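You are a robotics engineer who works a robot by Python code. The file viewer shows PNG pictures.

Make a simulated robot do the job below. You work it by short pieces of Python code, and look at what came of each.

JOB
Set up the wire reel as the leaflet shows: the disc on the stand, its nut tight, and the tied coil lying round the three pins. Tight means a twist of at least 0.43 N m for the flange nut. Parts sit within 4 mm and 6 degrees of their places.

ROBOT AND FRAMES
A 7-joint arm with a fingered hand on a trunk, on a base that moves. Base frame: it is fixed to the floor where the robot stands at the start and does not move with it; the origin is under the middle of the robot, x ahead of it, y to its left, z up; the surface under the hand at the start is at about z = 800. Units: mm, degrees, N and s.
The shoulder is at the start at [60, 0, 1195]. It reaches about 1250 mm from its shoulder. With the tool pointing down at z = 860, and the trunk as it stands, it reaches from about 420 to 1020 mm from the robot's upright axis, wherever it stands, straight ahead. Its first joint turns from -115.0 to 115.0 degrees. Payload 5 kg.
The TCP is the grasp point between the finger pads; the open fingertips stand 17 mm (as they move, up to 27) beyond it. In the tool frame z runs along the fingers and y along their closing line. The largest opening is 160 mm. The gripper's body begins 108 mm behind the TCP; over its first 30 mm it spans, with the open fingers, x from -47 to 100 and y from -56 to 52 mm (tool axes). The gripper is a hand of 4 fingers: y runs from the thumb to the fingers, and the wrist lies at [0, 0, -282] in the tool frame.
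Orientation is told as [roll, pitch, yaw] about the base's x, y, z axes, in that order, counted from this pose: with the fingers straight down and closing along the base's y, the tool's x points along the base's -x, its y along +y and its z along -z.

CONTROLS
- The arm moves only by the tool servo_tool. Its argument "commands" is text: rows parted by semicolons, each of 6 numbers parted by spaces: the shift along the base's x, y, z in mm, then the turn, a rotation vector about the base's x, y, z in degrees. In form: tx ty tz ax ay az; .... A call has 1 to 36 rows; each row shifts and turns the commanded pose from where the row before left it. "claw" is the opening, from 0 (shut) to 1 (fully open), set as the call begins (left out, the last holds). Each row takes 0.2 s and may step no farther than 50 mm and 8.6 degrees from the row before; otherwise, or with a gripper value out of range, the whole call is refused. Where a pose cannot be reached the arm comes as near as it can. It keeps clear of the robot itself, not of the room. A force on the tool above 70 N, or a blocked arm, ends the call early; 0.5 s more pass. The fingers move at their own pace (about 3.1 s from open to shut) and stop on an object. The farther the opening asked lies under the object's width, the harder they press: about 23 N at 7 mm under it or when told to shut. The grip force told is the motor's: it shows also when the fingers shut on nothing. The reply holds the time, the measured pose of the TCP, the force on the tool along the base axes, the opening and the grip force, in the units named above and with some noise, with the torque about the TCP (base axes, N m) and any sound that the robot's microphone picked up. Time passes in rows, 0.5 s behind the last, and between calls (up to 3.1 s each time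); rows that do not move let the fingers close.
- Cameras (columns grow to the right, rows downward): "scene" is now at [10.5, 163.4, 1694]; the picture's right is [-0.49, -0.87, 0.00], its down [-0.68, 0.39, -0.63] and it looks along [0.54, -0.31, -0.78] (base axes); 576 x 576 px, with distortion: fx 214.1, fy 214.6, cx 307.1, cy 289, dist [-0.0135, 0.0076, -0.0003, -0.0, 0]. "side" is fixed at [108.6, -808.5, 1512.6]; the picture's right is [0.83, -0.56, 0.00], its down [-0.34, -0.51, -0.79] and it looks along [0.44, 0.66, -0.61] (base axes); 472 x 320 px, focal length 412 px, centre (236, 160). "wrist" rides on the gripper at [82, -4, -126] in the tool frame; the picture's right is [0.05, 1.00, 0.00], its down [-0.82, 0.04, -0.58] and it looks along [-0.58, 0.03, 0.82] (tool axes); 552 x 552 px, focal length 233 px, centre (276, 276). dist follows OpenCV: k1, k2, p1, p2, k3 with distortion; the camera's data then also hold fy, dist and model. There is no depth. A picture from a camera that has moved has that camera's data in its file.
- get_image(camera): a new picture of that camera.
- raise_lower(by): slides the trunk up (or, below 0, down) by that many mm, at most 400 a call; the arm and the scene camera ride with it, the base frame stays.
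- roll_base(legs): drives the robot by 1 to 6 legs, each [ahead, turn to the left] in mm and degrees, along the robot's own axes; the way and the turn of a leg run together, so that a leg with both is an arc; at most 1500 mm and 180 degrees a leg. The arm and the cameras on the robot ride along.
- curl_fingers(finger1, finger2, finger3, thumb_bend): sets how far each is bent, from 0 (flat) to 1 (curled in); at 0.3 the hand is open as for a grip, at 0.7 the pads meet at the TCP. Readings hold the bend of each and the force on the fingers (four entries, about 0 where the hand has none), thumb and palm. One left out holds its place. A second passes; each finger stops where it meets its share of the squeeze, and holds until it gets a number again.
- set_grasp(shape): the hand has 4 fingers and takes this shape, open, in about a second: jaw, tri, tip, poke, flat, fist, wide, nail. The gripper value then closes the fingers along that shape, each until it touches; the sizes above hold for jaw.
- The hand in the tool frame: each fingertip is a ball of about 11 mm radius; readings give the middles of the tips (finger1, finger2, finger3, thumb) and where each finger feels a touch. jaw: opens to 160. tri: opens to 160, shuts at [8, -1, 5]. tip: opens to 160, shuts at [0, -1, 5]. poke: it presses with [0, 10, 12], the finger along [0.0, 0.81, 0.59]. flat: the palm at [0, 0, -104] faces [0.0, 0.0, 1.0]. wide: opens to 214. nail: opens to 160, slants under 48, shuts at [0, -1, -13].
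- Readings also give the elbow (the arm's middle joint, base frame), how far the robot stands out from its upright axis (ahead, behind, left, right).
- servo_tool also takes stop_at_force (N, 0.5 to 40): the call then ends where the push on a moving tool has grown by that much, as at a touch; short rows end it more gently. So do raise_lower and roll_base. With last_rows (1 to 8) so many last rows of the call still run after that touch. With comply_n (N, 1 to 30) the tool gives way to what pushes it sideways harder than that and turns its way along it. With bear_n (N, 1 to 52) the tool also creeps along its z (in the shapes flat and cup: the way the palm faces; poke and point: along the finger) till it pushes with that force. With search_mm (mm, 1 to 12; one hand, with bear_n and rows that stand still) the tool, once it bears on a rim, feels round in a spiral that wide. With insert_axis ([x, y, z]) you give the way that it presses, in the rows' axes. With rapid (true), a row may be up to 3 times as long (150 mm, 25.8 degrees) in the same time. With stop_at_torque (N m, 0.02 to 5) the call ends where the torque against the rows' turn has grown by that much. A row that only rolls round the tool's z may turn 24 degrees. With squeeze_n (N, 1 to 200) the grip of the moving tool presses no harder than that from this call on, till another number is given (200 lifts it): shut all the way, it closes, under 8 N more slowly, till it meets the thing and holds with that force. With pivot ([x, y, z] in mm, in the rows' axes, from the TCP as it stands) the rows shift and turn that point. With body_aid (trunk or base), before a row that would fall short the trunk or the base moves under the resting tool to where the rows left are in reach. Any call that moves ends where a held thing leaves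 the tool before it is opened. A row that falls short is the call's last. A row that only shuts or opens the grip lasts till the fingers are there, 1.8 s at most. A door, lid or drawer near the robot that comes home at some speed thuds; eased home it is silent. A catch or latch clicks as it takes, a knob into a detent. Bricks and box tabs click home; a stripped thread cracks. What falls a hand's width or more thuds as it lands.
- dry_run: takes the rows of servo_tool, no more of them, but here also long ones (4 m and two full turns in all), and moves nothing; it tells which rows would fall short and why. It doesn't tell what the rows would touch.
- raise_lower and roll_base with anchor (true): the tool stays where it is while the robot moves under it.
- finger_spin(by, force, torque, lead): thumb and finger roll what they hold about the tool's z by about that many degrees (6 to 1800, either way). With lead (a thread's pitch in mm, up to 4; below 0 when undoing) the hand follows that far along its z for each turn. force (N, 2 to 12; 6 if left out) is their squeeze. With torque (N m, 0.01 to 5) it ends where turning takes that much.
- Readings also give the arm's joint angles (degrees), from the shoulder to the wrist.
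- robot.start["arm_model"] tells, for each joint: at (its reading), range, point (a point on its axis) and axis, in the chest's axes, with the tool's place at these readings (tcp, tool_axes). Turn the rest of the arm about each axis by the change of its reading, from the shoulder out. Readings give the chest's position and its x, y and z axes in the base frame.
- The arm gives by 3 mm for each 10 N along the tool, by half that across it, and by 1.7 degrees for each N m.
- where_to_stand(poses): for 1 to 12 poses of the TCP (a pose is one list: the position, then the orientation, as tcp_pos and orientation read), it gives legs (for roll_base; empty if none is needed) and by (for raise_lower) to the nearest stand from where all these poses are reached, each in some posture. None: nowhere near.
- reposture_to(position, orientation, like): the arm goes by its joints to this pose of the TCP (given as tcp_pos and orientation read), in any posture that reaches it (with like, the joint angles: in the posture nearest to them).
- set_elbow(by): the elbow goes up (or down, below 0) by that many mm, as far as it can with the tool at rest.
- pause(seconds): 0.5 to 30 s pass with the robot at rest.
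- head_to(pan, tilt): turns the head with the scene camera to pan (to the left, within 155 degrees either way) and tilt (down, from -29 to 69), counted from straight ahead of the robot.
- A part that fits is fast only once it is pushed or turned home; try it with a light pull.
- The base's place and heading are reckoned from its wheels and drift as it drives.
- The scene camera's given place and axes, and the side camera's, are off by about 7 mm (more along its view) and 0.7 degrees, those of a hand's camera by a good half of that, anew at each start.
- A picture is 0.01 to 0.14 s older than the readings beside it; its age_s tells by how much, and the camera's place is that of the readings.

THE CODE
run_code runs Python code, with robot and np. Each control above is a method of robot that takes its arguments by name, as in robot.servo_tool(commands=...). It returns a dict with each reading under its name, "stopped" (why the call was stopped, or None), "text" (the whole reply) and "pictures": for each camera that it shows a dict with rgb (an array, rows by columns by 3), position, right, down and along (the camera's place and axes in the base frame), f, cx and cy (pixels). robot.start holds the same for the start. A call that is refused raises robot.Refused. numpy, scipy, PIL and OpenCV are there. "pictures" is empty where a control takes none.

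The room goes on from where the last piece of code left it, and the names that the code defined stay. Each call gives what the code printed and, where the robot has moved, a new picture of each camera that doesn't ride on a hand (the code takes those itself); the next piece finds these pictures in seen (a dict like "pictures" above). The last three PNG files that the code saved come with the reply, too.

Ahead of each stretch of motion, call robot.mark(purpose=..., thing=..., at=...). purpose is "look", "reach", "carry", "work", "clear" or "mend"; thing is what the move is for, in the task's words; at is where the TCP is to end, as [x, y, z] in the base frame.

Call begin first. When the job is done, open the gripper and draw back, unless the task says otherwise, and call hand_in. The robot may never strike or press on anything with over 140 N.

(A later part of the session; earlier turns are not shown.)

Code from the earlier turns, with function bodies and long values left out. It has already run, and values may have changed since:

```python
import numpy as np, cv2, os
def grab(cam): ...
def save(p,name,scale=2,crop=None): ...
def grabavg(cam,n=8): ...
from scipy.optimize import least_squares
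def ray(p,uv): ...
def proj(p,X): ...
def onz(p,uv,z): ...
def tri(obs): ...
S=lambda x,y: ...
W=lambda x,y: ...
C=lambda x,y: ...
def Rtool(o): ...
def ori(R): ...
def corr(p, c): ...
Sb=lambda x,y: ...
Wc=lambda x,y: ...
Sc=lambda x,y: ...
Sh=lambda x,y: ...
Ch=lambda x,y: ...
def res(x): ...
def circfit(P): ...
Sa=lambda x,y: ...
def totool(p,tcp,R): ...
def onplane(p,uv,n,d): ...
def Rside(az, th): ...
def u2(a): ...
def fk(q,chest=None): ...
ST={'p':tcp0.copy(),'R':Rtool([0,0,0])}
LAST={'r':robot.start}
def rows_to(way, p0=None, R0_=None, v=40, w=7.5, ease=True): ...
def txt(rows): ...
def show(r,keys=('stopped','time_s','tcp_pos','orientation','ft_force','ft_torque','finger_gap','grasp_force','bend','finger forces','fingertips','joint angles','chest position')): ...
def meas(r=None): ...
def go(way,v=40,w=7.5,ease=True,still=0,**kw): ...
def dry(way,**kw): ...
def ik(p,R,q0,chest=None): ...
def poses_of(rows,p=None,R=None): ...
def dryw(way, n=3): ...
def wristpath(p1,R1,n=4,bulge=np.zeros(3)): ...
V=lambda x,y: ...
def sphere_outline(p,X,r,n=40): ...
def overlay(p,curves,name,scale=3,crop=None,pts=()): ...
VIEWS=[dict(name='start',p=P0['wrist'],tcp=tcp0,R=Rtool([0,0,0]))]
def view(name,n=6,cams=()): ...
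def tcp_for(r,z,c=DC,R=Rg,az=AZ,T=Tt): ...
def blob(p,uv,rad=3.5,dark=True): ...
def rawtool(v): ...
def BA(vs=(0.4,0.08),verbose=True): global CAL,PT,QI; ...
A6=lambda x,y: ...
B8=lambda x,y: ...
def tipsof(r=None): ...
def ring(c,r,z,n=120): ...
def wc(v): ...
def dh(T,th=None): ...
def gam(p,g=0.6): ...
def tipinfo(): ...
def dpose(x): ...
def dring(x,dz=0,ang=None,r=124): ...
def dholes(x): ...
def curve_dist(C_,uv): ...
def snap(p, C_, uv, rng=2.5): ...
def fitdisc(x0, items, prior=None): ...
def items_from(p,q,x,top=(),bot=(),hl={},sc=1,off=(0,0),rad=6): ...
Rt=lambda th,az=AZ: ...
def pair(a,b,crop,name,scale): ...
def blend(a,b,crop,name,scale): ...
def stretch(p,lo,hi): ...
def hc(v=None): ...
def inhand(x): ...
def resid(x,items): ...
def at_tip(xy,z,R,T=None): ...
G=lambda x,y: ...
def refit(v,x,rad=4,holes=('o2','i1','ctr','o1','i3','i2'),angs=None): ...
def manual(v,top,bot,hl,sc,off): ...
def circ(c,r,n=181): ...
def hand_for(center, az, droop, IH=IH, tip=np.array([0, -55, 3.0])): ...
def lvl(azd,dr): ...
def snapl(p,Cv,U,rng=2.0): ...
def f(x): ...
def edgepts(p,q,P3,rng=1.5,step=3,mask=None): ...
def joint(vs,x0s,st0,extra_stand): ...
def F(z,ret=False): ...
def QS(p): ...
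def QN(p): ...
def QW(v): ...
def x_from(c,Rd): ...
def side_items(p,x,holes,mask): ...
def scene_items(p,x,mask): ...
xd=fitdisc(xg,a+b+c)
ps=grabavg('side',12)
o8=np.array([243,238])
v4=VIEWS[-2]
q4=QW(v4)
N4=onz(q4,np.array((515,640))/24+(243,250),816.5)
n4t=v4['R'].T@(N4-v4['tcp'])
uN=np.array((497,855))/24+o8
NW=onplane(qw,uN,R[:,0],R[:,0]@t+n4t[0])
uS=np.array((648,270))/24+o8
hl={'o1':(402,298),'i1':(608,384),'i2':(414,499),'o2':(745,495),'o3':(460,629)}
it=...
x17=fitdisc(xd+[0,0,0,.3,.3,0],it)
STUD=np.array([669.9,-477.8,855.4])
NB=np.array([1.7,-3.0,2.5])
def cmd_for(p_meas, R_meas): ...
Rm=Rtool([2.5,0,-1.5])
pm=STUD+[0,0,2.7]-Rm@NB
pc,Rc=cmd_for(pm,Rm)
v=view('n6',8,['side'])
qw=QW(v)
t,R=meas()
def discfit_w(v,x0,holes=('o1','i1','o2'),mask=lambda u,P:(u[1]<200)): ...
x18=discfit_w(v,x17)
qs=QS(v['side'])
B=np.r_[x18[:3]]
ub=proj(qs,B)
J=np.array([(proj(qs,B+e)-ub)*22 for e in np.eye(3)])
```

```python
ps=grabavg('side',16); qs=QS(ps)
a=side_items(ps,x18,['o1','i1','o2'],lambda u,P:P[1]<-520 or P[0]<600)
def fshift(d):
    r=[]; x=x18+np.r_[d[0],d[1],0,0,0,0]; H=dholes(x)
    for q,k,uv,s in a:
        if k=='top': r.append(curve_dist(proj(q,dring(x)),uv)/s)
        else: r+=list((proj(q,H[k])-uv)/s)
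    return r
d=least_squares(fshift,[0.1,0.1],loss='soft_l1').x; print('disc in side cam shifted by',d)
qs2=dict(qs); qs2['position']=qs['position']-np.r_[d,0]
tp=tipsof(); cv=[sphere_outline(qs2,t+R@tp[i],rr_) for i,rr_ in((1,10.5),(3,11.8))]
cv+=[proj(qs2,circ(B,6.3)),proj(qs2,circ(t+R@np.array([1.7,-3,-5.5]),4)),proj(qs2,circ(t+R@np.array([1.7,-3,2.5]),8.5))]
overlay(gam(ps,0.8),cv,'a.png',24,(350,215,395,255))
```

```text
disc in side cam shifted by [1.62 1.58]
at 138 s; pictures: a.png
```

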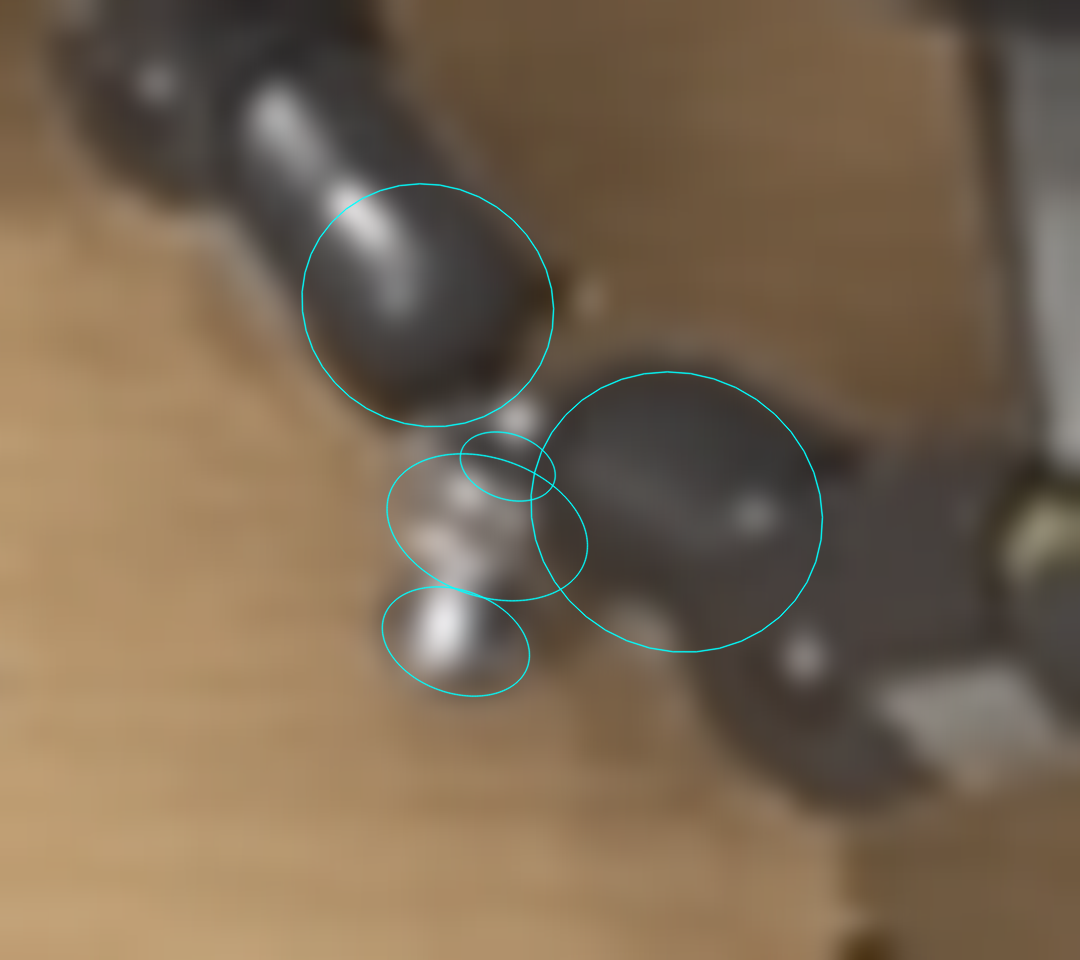

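```python
r=go([(ST['p']+[0.3,-0.5,-1],None),(ST['p']+[0.3,-0.5,-7],None)],v=0.8,ease=False,stop_at_force=1.6); tipinfo()
v=view('n7',8,['side']); save(gam(v['p'],0.75),'a.png',20,(240,245,290,295)); save(gam(v['side'],0.8),'b.png',22,(350,215,395,255))
t,R=meas(); x19=discfit_w(v,x18); print('nut bottom',t+R@NB, t+R@NB-x19[:3])
```

```text
stopped: stopped in row 7: the force on the tool changed by as much as was asked; the commanded pose now lies on the row's line, as far along as the tool got | time_s: 139.9 | tcp_pos: [672.6, -474.9, 856.7] | orientation: [2.0, 0.0, -1.7] | ft_force: [-0.7, -0.9, -0.6] | ft_torque: [-0.03, 0.0, 0.01] | finger_gap: 5.3 | grasp_force: 4.9 | bend: [0.12, 0.74, 0.22, 0.58] | finger forces: [0.0, 4.5, 0.0, 0.1, 4.6, 0.0] | fingertips: [[30.4, 110.4, -3.6], [-0.1, 10.3, -12.5], [-30.0, 101.3, 1.9], [0.0, -18.2, -13.8]] | joint angles: [17.9, 60.5, -33.9, 81.8, -139.1, -51.6, 26.7] | chest position: [-1.1, 0.6, 1197.0]
  extra {'touch': [None, [1.4, 2.5, -2.9], None, [0.5, -8.9, -3.1]], "joints allow a turn about the tool's z of": [160.0, -210.0], 'stopped in row 7': "the force on the tool changed by as much as was asked; the commanded pose now lies on the row's line, as far along as the tool got"}
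tips world [[645.5, -363.8, 864.2], [673.0, -465.0, 869.6], [705.6, -374.5, 858.3], [672.0, -493.6, 869.9]] r [115.7   12.08 108.21  16.81]
disc [ 670.32 -478.17  843.2     0.26   -0.08  -26.05] rms 0.62 sd [0.18 0.18 0.29 0.15 0.32 0.17]
nut bottom [ 670.81 -477.76  854.1 ] [ 0.49  0.42 10.89]
at 140 s; pictures: scene, side, a.png, b.png
```

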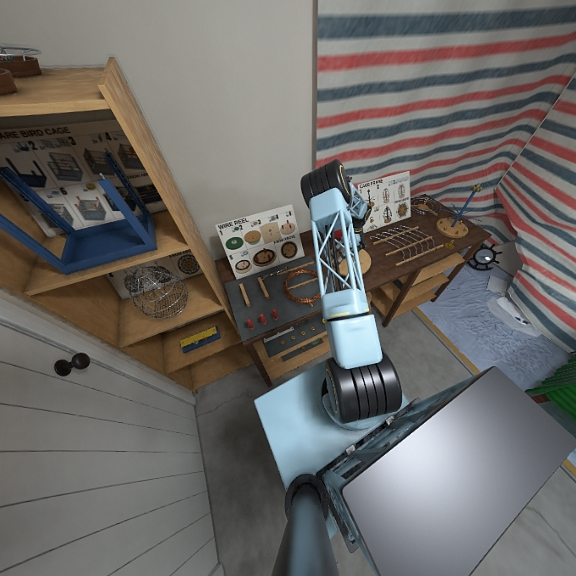

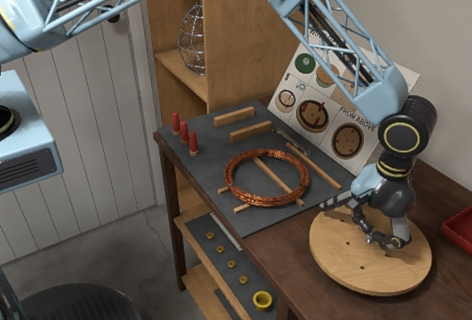

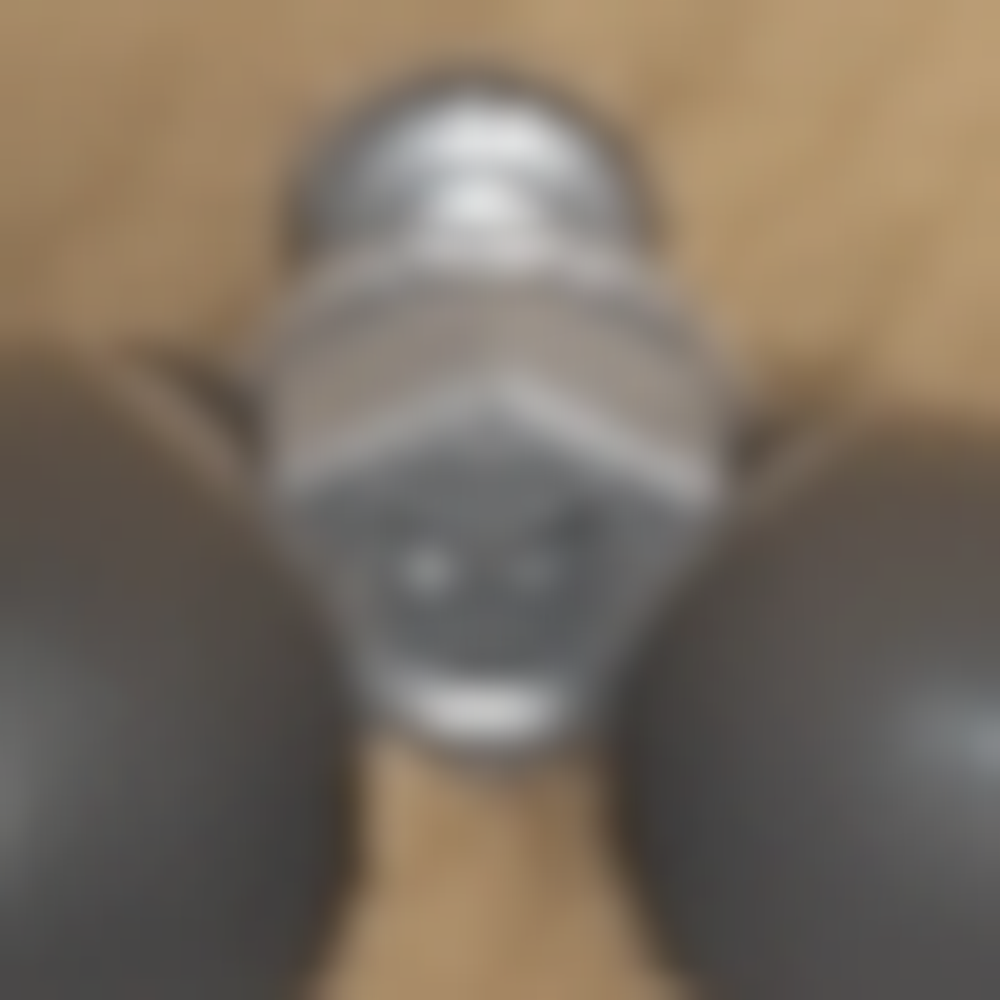

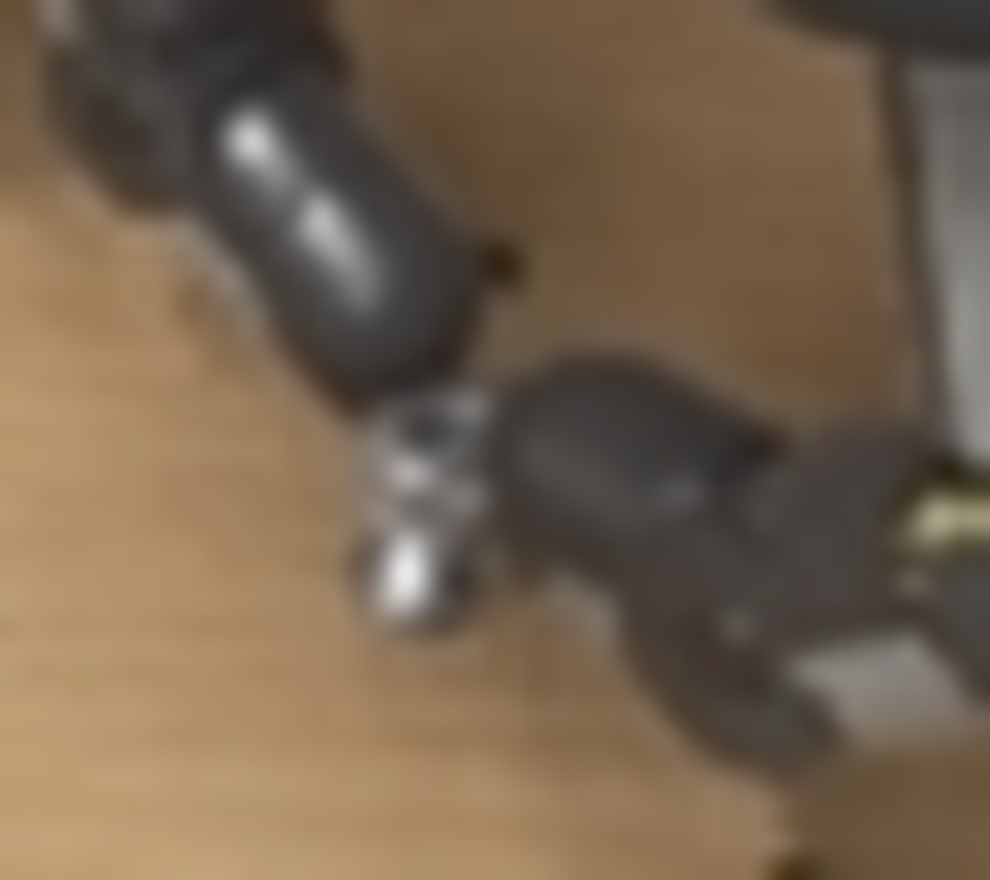

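```python
robot.mark(purpose='work',thing='flange nut',at=[672.,-475.,846.])
r=robot.servo_tool(commands=txt(np.zeros((5,6))),bear_n=2.5); LAST['r']=r; show(r); ST['p'],ST['R']=meas(r); print(r['text'][:200])
v=view('n8',8,['side']); save(gam(v['p'],0.75),'a.png',20,(240,245,290,295)); save(gam(v['side'],0.8),'b.png',22,(350,215,395,255))
t,R=meas(); x19=discfit_w(v,x18); print('nut bottom',t+R@NB, t+R@NB-x19[:3])
```

```text
stopped: None | time_s: 141.3 | tcp_pos: [672.7, -475.2, 853.2] | orientation: [2.0, 0.0, -1.7] | ft_force: [0.6, -2.0, -0.1] | ft_torque: [-0.01, -0.01, 0.0] | finger_gap: 5.3 | grasp_force: 4.8 | bend: [0.12, 0.74, 0.22, 0.58] | finger forces: [0.0, 3.9, 0.1, 0.0, 5.4, 0.1] | fingertips: [[30.4, 110.4, -3.6], [-0.1, 10.3, -12.5], [-30.0, 101.3, 1.9], [0.0, -18.2, -13.8]] | joint angles: [17.9, 60.9, -33.8, 81.6, -139.0, -51.5, 26.7] | chest position: [-1.1, 0.4, 1197.0]
  extra {'mean force': [-0.1, -0.44, 0.26], 'touch': [None, [0.9, 4.0, -2.5], None, [1.9, -8.5, -3.1]], "joints allow a turn about the tool's z of": [160.0, -210.0]}
time_s: 141.3
tcp_pos: [672.7, -475.2, 853.2]
orientation: [2.0, 0.0, -1.7]
ft_force: [0.6, -2.0, -0.1]
mean force: [-0.1, -0.44, 0.26]
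ft_torque: [-0.01, -0.01, 0.0]
finger_gap: 5.3
grasp_force: 4.8

disc [ 669.01 -478.22  842.6     0.15   -0.19  -25.91] rms 2.3 sd [0.77 0.51 0.84 0.44 1.   0.49]
nut bottom [ 670.91 -478.06  850.6 ] [1.9  0.16 8.  ]
at 141 s; pictures: scene, side, a.png, b.png
```

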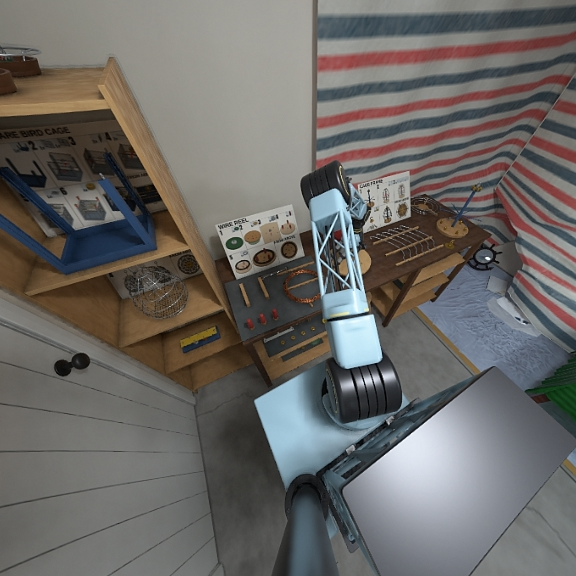

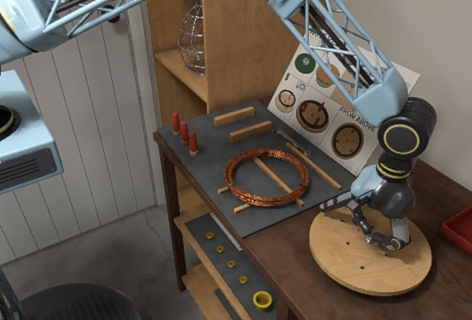

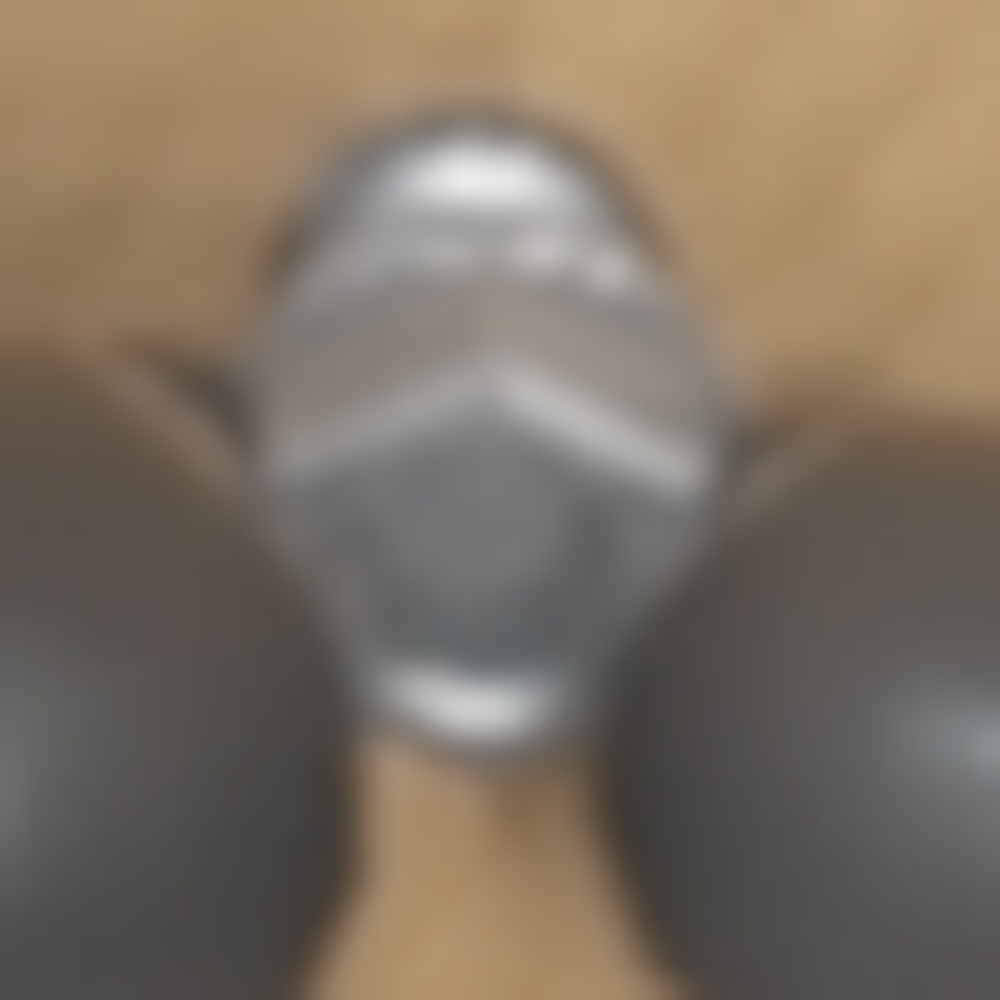

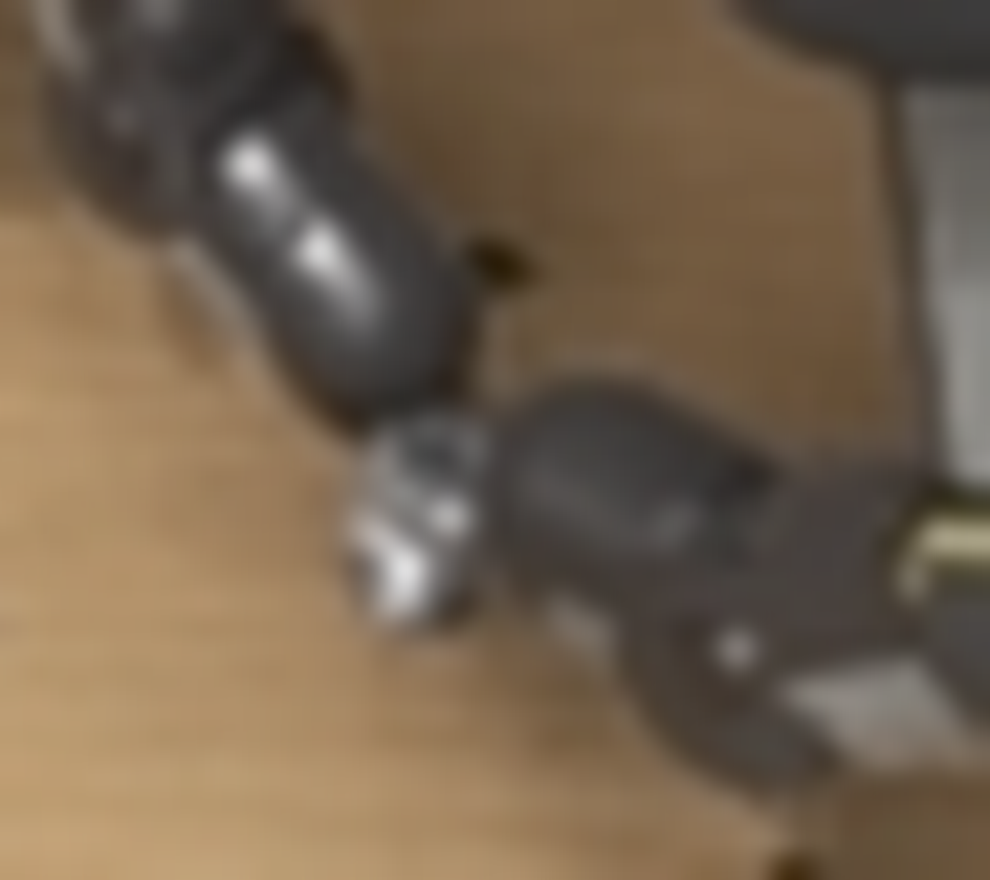

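```python
r=robot.servo_tool(commands=txt(np.zeros((4,6))),claw=0.15); LAST['r']=r; show(r)
v=view('n9',8,['side']); save(gam(v['p'],0.75),'a.png',16,(230,240,300,300)); save(gam(v['side'],0.8),'b.png',22,(350,215,395,255))
def fitdisc(x0,items,prior=None):
    x0=np.array(x0,float)
    def f(d):
        x=x0+d-1; r=[]; H=dholes(x); cache={}
        for q,k,uv,s in items:
            if k in('top','bot'):
                key=(id(q),k)
                if key not in cache: cache[key]=proj(q,dring(x,0 if k=='top' else -12))
                r.append(curve_dist(cache[key],uv)/s)
            else: r+=list((proj(q,H[k])-uv)/s)
        r+=list((x-x0)/(prior if prior is not None else 200))
        return np.array(r)
    s=least_squares(f,np.ones(6),loss='soft_l1',diff_step=1e-3); x=x0+s.x-1; print('disc',x,'rms',round(np.sqrt(np.mean(s.fun**2)),2),'sd',np.sqrt(np.diag(np.linalg.inv(s.jac.T@s.jac)))); return x
t,R=meas(); x19=discfit_w(v,x18); x19=discfit_w(v,x19); print('stud in tool',R.T@(x19[:3]-t))
```

```text
stopped: None | time_s: 143.2 | tcp_pos: [672.0, -475.7, 852.3] | orientation: [2.2, -0.1, -1.7] | ft_force: [-0.2, -0.2, 0.2] | ft_torque: [0.0, 0.01, 0.02] | finger_gap: 23.8 | grasp_force: 0.0 | bend: [0.02, 0.7, 0.01, 0.55] | finger forces: [0.0, 0.0, 0.1, 0.0, 0.0, 0.1] | fingertips: [[29.8, 123.9, -14.0], [-0.3, 22.2, -12.3], [-29.4, 125.3, -15.4], [-0.2, -25.1, -14.1]] | joint angles: [17.8, 60.9, -33.8, 81.7, -139.0, -51.5, 26.7] | chest position: [-1.2, 0.6, 1197.0]
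  extra {'mean force': [-0.33, -0.3, -0.04], "joints allow a turn about the tool's z of": [160.0, -210.0]}
disc [ 668.68 -479.53  842.73    0.31   -0.47  -25.9 ] rms 0.63 sd [0.14 0.22 0.31 0.17 0.29 0.18]
disc [ 668.66 -479.62  842.7     0.36   -0.43  -25.91] rms 0.61 sd [0.14 0.19 0.27 0.15 0.26 0.17]
stud in tool [ 3.24 -4.39  9.43]
at 143 s; pictures: scene, side, a.png, b.png
```

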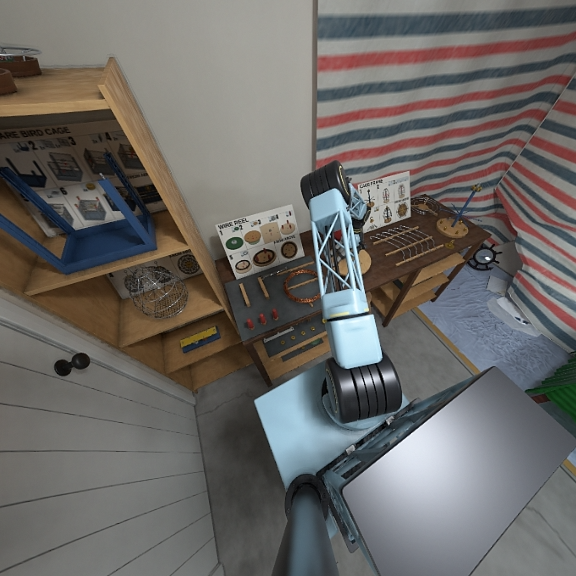

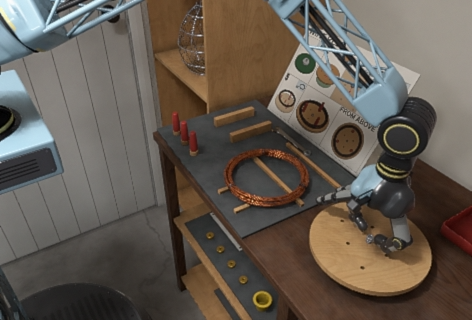

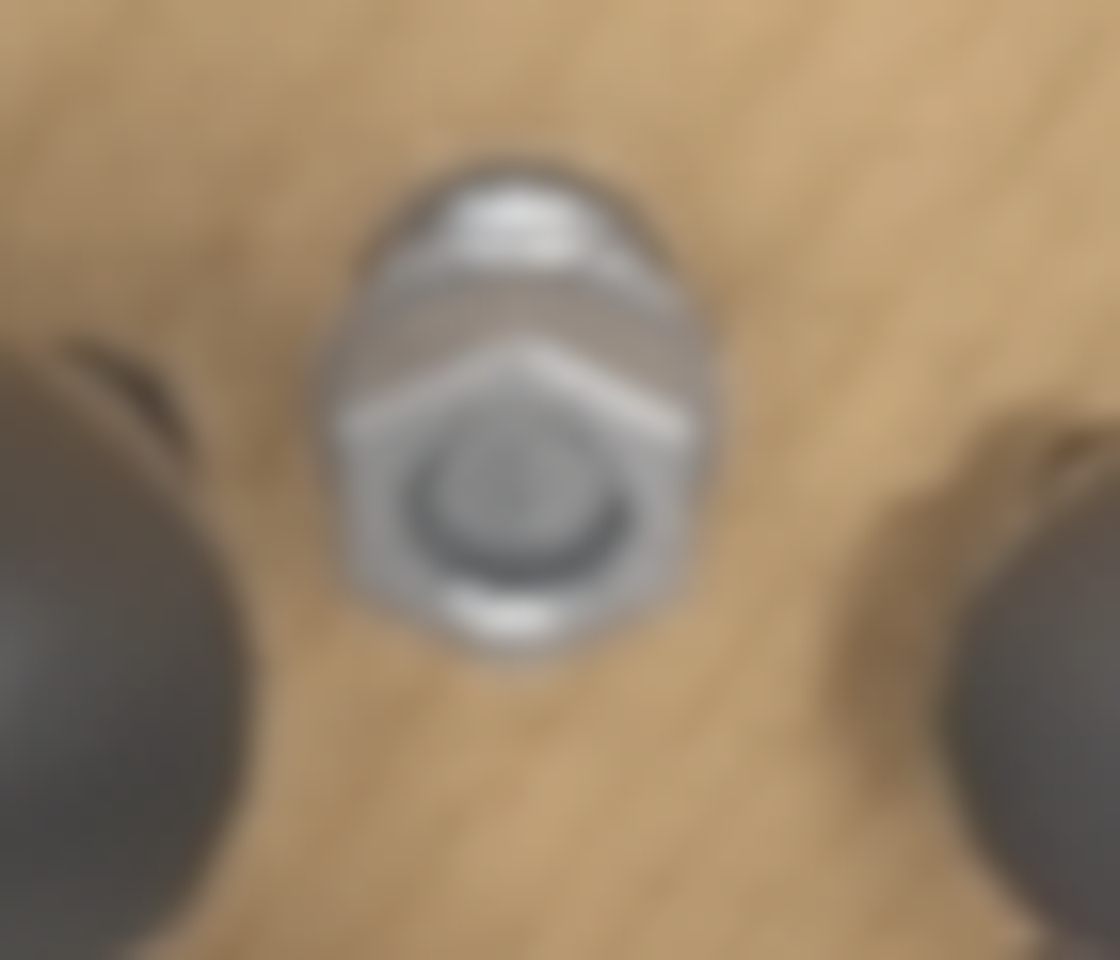

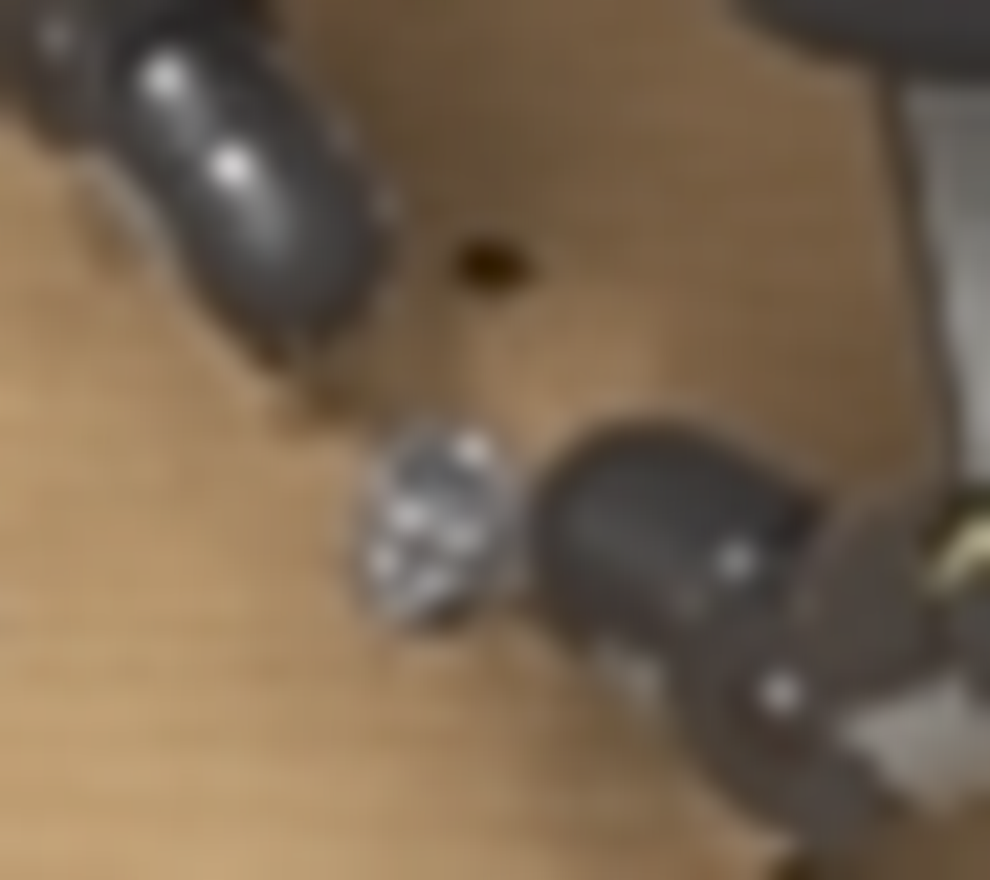

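```python
t,R=meas(); S_=t+R@np.array([2.2,-4.4,9.4]); print(S_)
Rm=Rtool([1.0,0,-1.7]); pm=S_-Rm@np.array([0,-1.4,4.2]); print(pm,t)
ST['p'],ST['R']=t,R
r=go([(pm,Rm)],v=2,w=0.5,ease=False)
r=robot.finger_spin(by=1800,lead=1.25,torque=0.12); LAST['r']=r; print(r['text']); ST['p'],ST['R']=meas(r)
v=view('n10',8,['side']); save(gam(v['p'],0.75),'a.png',16,(230,245,300,305)); save(v['p'],'b.png',2)
t,R=meas(); x20=discfit_w(v,x19); x20=discfit_w(v,x20); print('stud in tool',R.T@(x20[:3]-t))
```

```text
[ 669.7  -479.67  842.73]
[ 669.74 -478.34  846.96] [ 672.  -475.7  852.3]
stopped: None | time_s: 144.4 | tcp_pos: [670.9, -476.1, 847.9] | orientation: [1.3, -0.1, -1.7] | ft_force: [-0.3, 0.1, -0.6] | ft_torque: [0.0, -0.03, 0.0] | finger_gap: 23.8 | grasp_force: 0.0 | bend: [0.01, 0.7, 0.01, 0.55] | finger forces: [0.0, 0.0, 0.0, 0.0, 0.0, 0.0] | fingertips: [[30.3, 123.6, -14.5], [-0.3, 22.2, -12.3], [-29.4, 125.3, -15.4], [-0.2, -25.1, -14.1]] | joint angles: [17.5, 61.1, -34.0, 82.3, -138.8, -50.2, 26.4] | chest position: [-1.0, 0.5, 1197.0]
  extra {"joints allow a turn about the tool's z of": [160.0, -210.0]}
time_s: 184.8
tcp_pos: [672.1, -478.6, 852.9]
orientation: [1.7, -0.9, 37.9]
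ft_force: [0.3, 0.1, 0.2]
mean force: [0.1, -0.08, -0.02]
ft_torque: [0.04, 0.02, 0.04]
finger_gap: 0.0
grasp_force: 9.4
shape: nail
bend: [0.25, 0.76, 0.17, 0.86]
finger forces: [0.1, 0.0, 0.0, 0.0, 0.0, 0.0]
fingertips: [[30.1, 97.3, 3.3], [-0.2, 7.3, -13.0], [-29.8, 105.8, 1.0], [0.0, -12.0, -13.4]]
joint angles: [11.4, 66.2, -46.5, 81.1, -126.7, -58.0, -19.2]
elbow: [510.5, -125.0, 1371.5]
trunk travel left (down, up): [-551.0, 439.0]
robot x, y, heading: [0.6, -0.3, 0.0]
stands out: [734.0, 310.0, 350.0, 561.0]
chest position: [-1.2, 0.6, 1197.0]
chest axes: [[1.0, 0.0, -0.0001], [0.0, 1.0, 0.0001], [0.0001, -0.0001, 1.0]]
head pan, tilt: [-29.6, 51.2]
fingers rolled: 500.0
strokes: 4
stopped: the grip shut on nothing
disc [ 668.45 -478.48  843.03   -0.13   -1.47  -30.41] rms 14.35 sd [0.34 0.28 0.38 0.29 0.32 0.8 ]
disc [ 667.93 -479.27  843.41    0.86   -2.93  -27.52] rms 12.47 sd [0.47 0.41 0.36 0.33 0.43 0.74]
stud in tool [3.85 1.75 9.48]
at 185 s; pictures: scene, side, a.png, b.png
```

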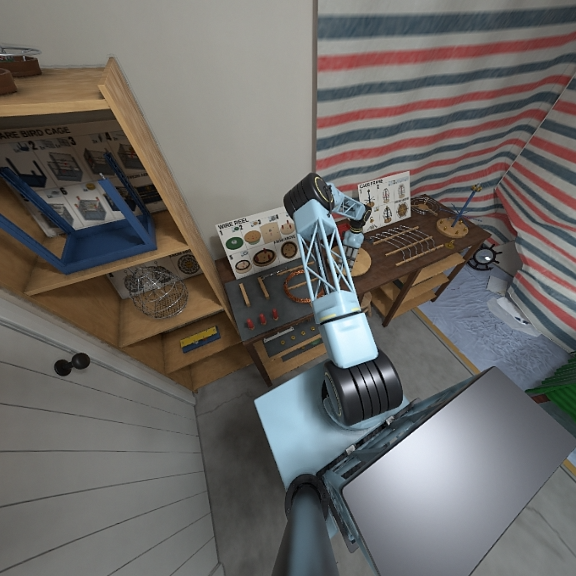

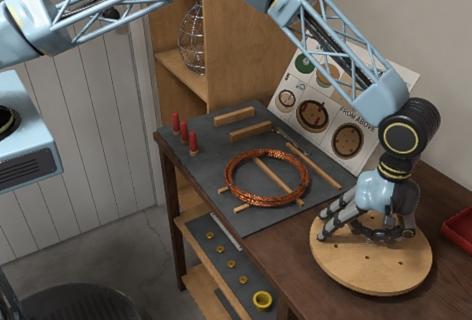

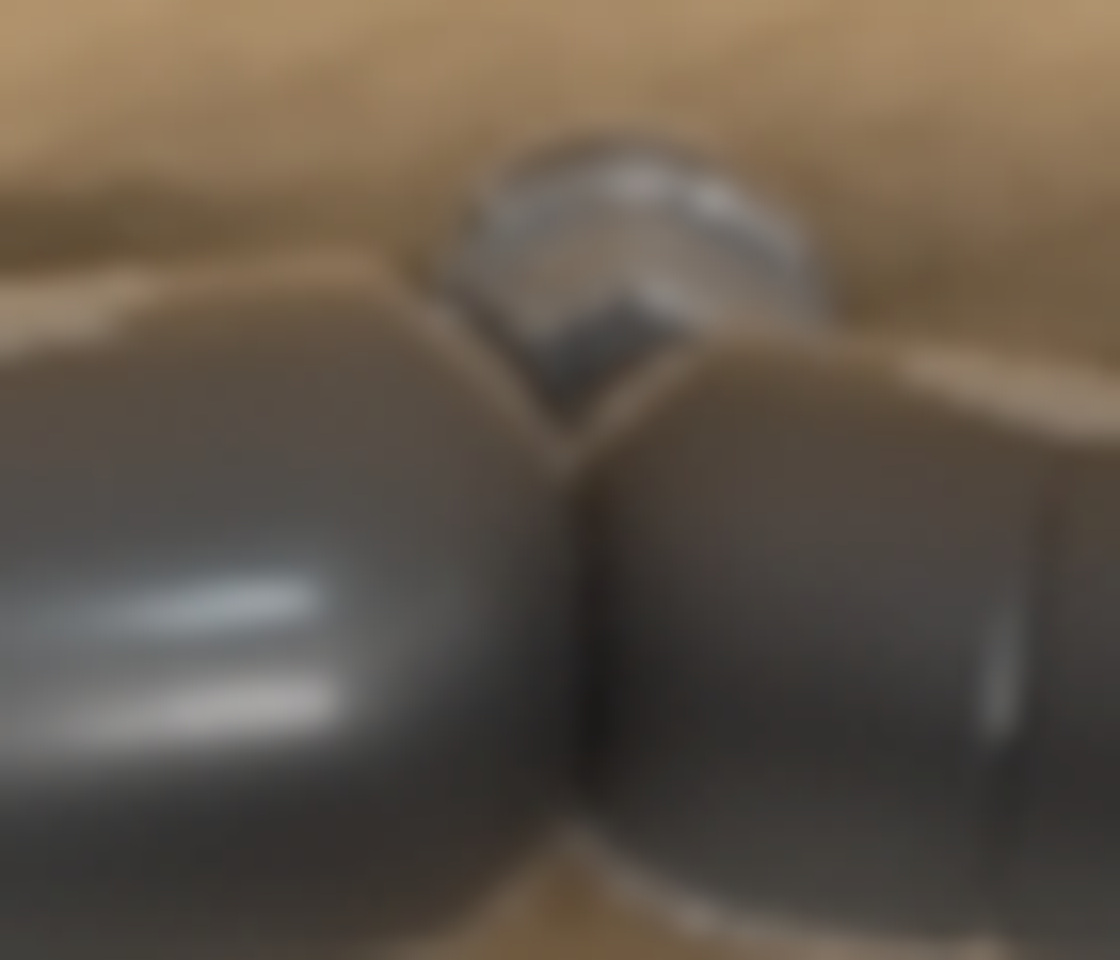

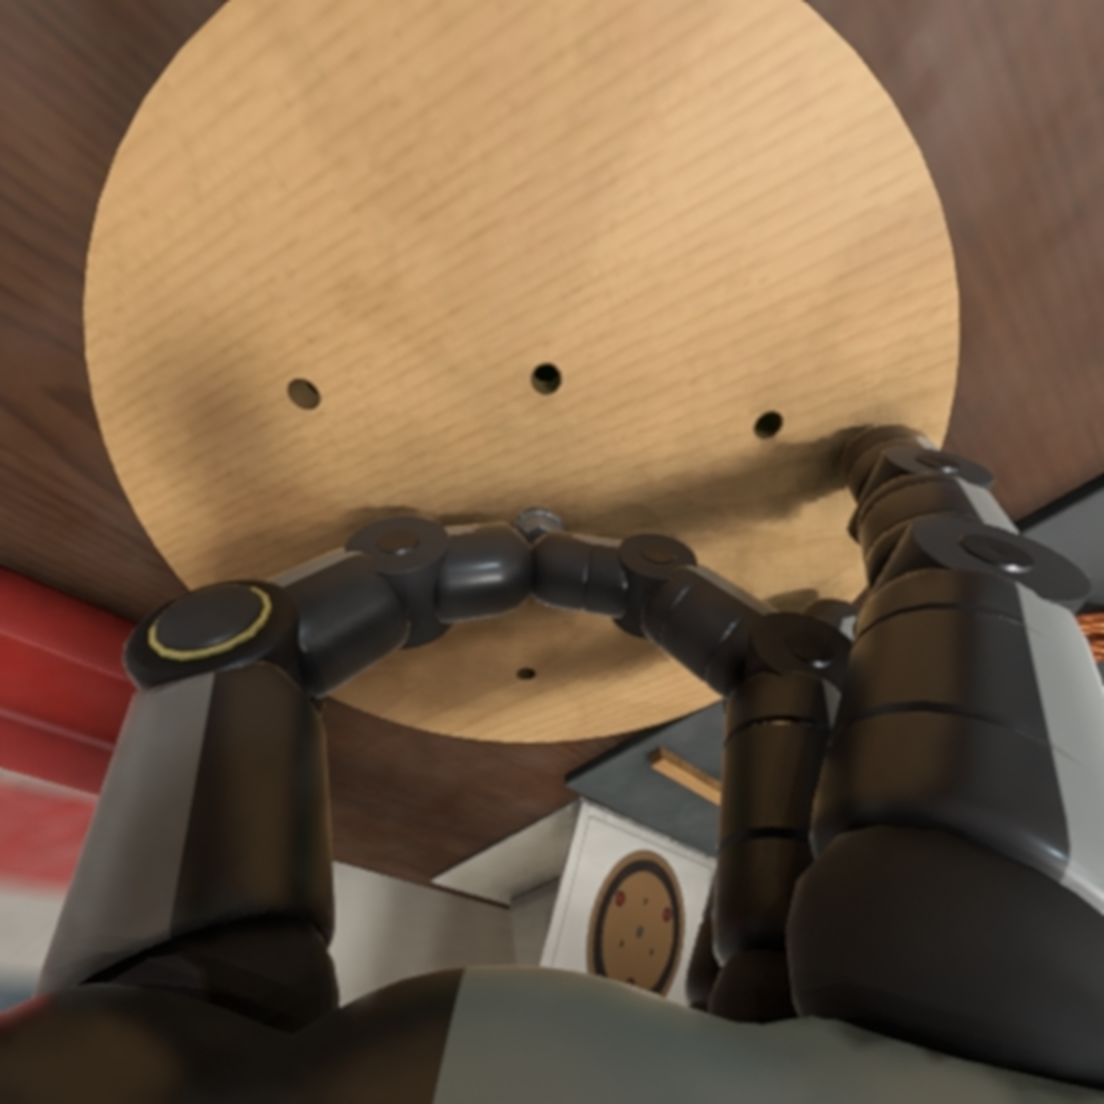

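```python
v=VIEWS[-1]; qw=QW(v); t,R=meas()
hl={'o1':(303,394),'i1':(546,378),'o2':(768,424),'o3':(526,674)}
it=[(qw,k,blob(v['p'],np.array(u)/2,9 if k!='o3' else 5),0.4) for k,u in hl.items()]
x20=fitdisc(x19+[0,0,0,0,0,20],it)
it+=[(qw,'top',u,0.4) for u in edgepts(v['p'],qw,dring(x20),3,3,lambda u,P:(u[1]<200 or (u[0]<130 and u[1]<280) or (u[1]>350 and 200<u[0]<330)))]
x20=fitdisc(x20,it); print('stud in tool',R.T@(x20[:3]-t))
def nutmodel(q,B,h,a0,Hn=8,rc=7.9,rf=8.6):
    a=np.radians(a0+60*np.arange(7)); top=B+np.c_[rc*np.cos(a),rc*np.sin(a),np.full(7,h+Hn)]
    return [proj(q,top),proj(q,circ(B+[0,0,h],rf)),proj(q,circ(B,6.3)),proj(q,circ(B+[0,0,11.5],3.5))]
overlay(gam(v['p'],0.75),nutmodel(qw,x20[:3],2.5,40),'a.png',20,(245,248,295,288))
v9=VIEWS[-2]; overlay(gam(v9['p'],0.75),nutmodel(QW(v9),x19[:3],5,2),'b.png',20,(238,245,288,290))
```

```text
disc [ 672.19 -478.71  841.66    0.42   -0.01   38.4 ] rms 0.46 sd [0.19 0.16 0.29 0.4  0.36 0.17]
disc [ 671.95 -478.9   842.84    0.34   -0.12   38.36] rms 0.75 sd [0.12 0.12 0.07 0.09 0.09 0.12]
stud in tool [ 0.46 -0.45 10.04]
at 185 s; pictures: a.png, b.png
```

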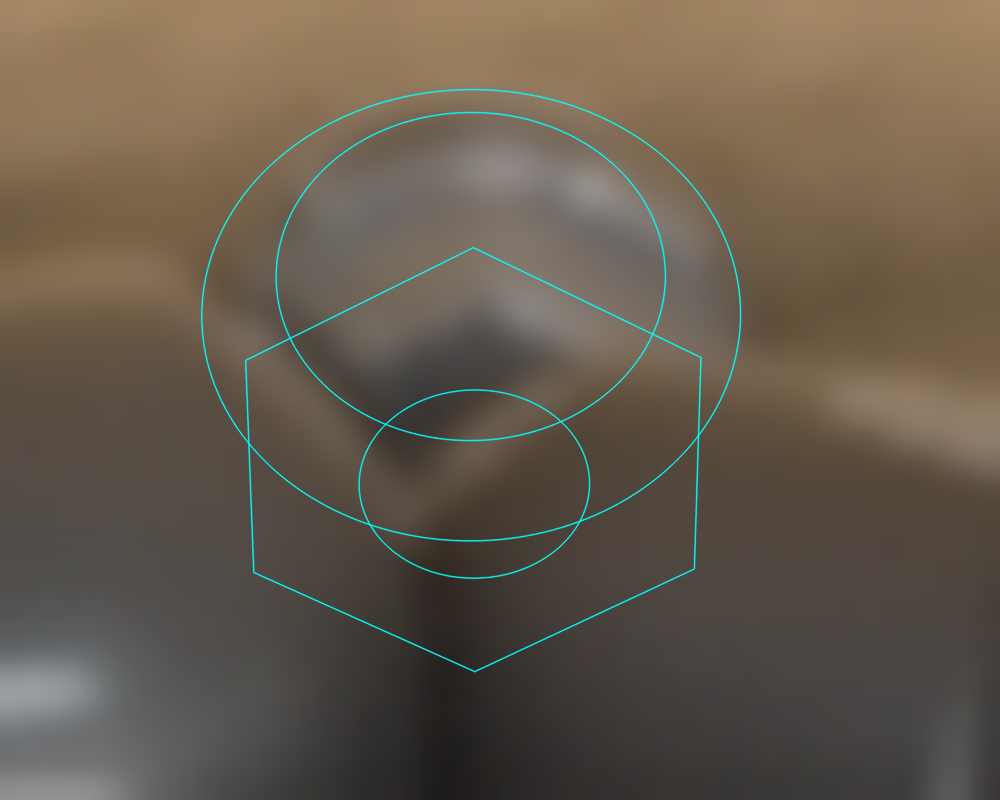

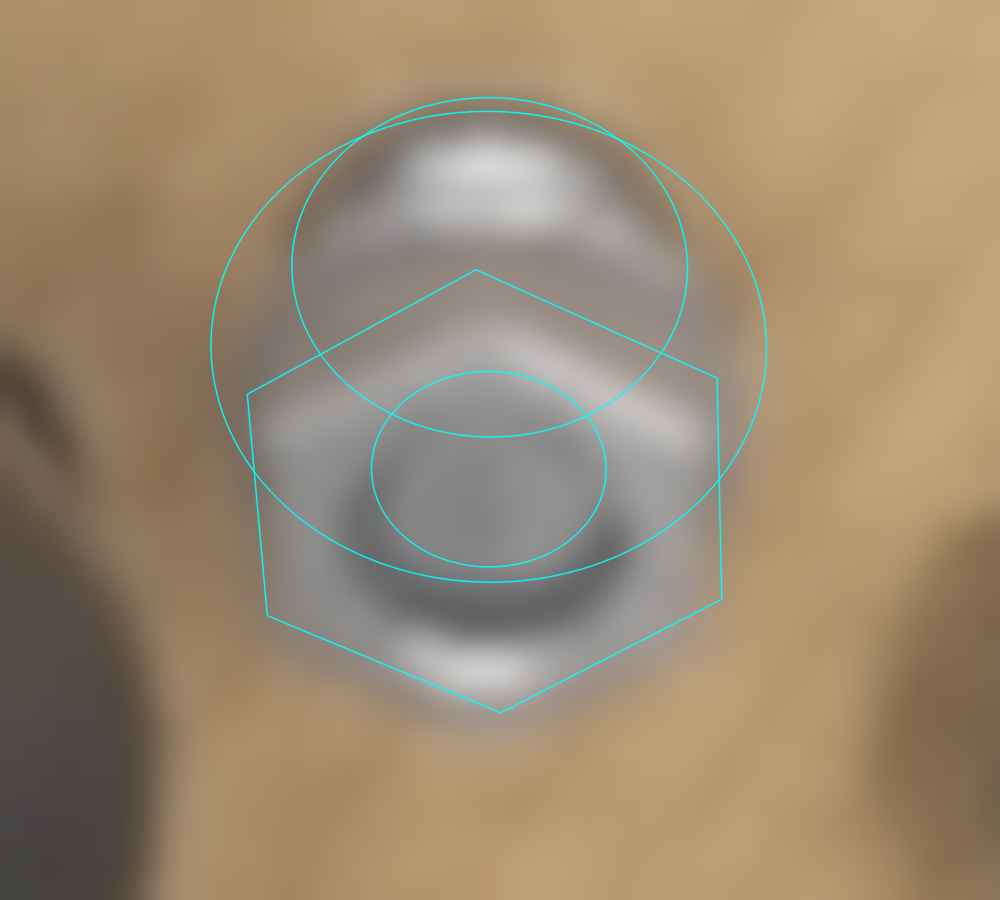

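```python
robot.mark(purpose='mend',thing='flange nut',at=[671.,-478.6,864.])
t,R=meas(); ST['p'],ST['R']=t,R
R60=Rtool([0,0,60])
dryw([(np.array([671,-478.7,880]),R60),(np.array([671,-478.7,880]),Rtool([0,0,158])),(np.array([671,-478.7,864]),Rtool([0,0,158])),(np.array([671,-478.7,864]),Rtool([0,0,8])),(np.array([671,-478.7,864]),Rtool([0,0,-142]))],n=6)
r=go([(t+[0,0,12],None),(np.array([671,-478.7,881]),R60)],v=8,w=7,claw=0.2)
r=robot.set_grasp(shape='tip'); LAST['r']=r; show(r)
r=go([(np.array([671,-478.7,881]),Rtool([0,0,110])),(np.array([671,-478.7,872]),Rtool([0,0,158]))],v=8,w=7.5,claw=0.15,still=1)
v=view('n11',8,['side']); save(gam(v['p'],0.75),'a.png',12,(225,215,315,305)); save(v['p'],'b.png',2)
```

```text
every row is in reach
fingertips at the last pose, as now bent (base frame): [[753.0, -536.0, 860.0], [674.0, -483.0, 877.0], [710.0, -579.0, 863.0], [662.0, -468.0, 878.0]]
stopped: None | time_s: 186.7 | tcp_pos: [669.9, -478.7, 881.3] | orientation: [0.3, 0.1, 59.9] | ft_force: [-0.2, -0.7, 0.5] | ft_torque: [0.01, 0.0, -0.03] | finger_gap: 32.0 | grasp_force: 0.1 | bend: [0.06, 0.67, 0.02, 0.52] | finger forces: [0.1, 0.0, 0.0, 0.0, 0.0, 0.1] | fingertips: [[30.2, 117.7, -9.7], [0.3, 26.1, -11.7], [-30.0, 122.0, -13.4], [0.2, -29.1, -14.3]] | joint angles: [11.3, 62.3, -44.8, 82.9, -131.2, -55.6, -39.1] | chest position: [-1.2, 0.4, 1197.0]
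  extra {"joints allow a turn about the tool's z of": [220.0, -150.0]}
stopped: None | time_s: 187.6 | tcp_pos: [669.8, -479.1, 880.0] | orientation: [0.4, 0.1, 59.7] | ft_force: [0.5, 0.4, 0.3] | ft_torque: [0.02, -0.02, -0.02] | finger_gap: 157.7 | grasp_force: 0.1 | bend: [0.08, 0.32, 0.02, 0.32] | finger forces: [0.0, 0.0, 0.0, 0.1, 0.1, 0.0] | fingertips: [[30.3, 116.2, -6.7], [0.7, 86.9, 6.6], [-30.0, 122.0, -13.4], [0.3, -90.5, 4.5]] | joint angles: [11.3, 62.4, -44.8, 82.9, -131.2, -55.6, -38.9] | chest position: [-1.2, 0.6, 1197.0]
stopped: None | time_s: 191.3 | tcp_pos: [669.7, -478.8, 873.4] | orientation: [0.1, 0.1, 158.0] | ft_force: [-0.4, -0.1, -0.4] | ft_torque: [0.01, 0.0, 0.04] | finger_gap: 25.3 | grasp_force: 0.1 | bend: [0.02, 0.64, 0.02, 0.63] | finger forces: [0.0, 0.0, 0.0, 0.0, 0.0, 0.1] | fingertips: [[30.8, 123.8, -13.9], [0.1, 21.8, 6.5], [-30.6, 122.3, -13.6], [-0.7, -25.0, 3.8]] | joint angles: [18.7, 57.9, -31.2, 83.2, -144.6, -48.9, -129.5] | chest position: [-1.2, 0.6, 1197.0]
  extra {"joints allow a turn about the tool's z of": [320.0, -50.0]}
at 191 s; pictures: scene, side, a.png, b.png
```

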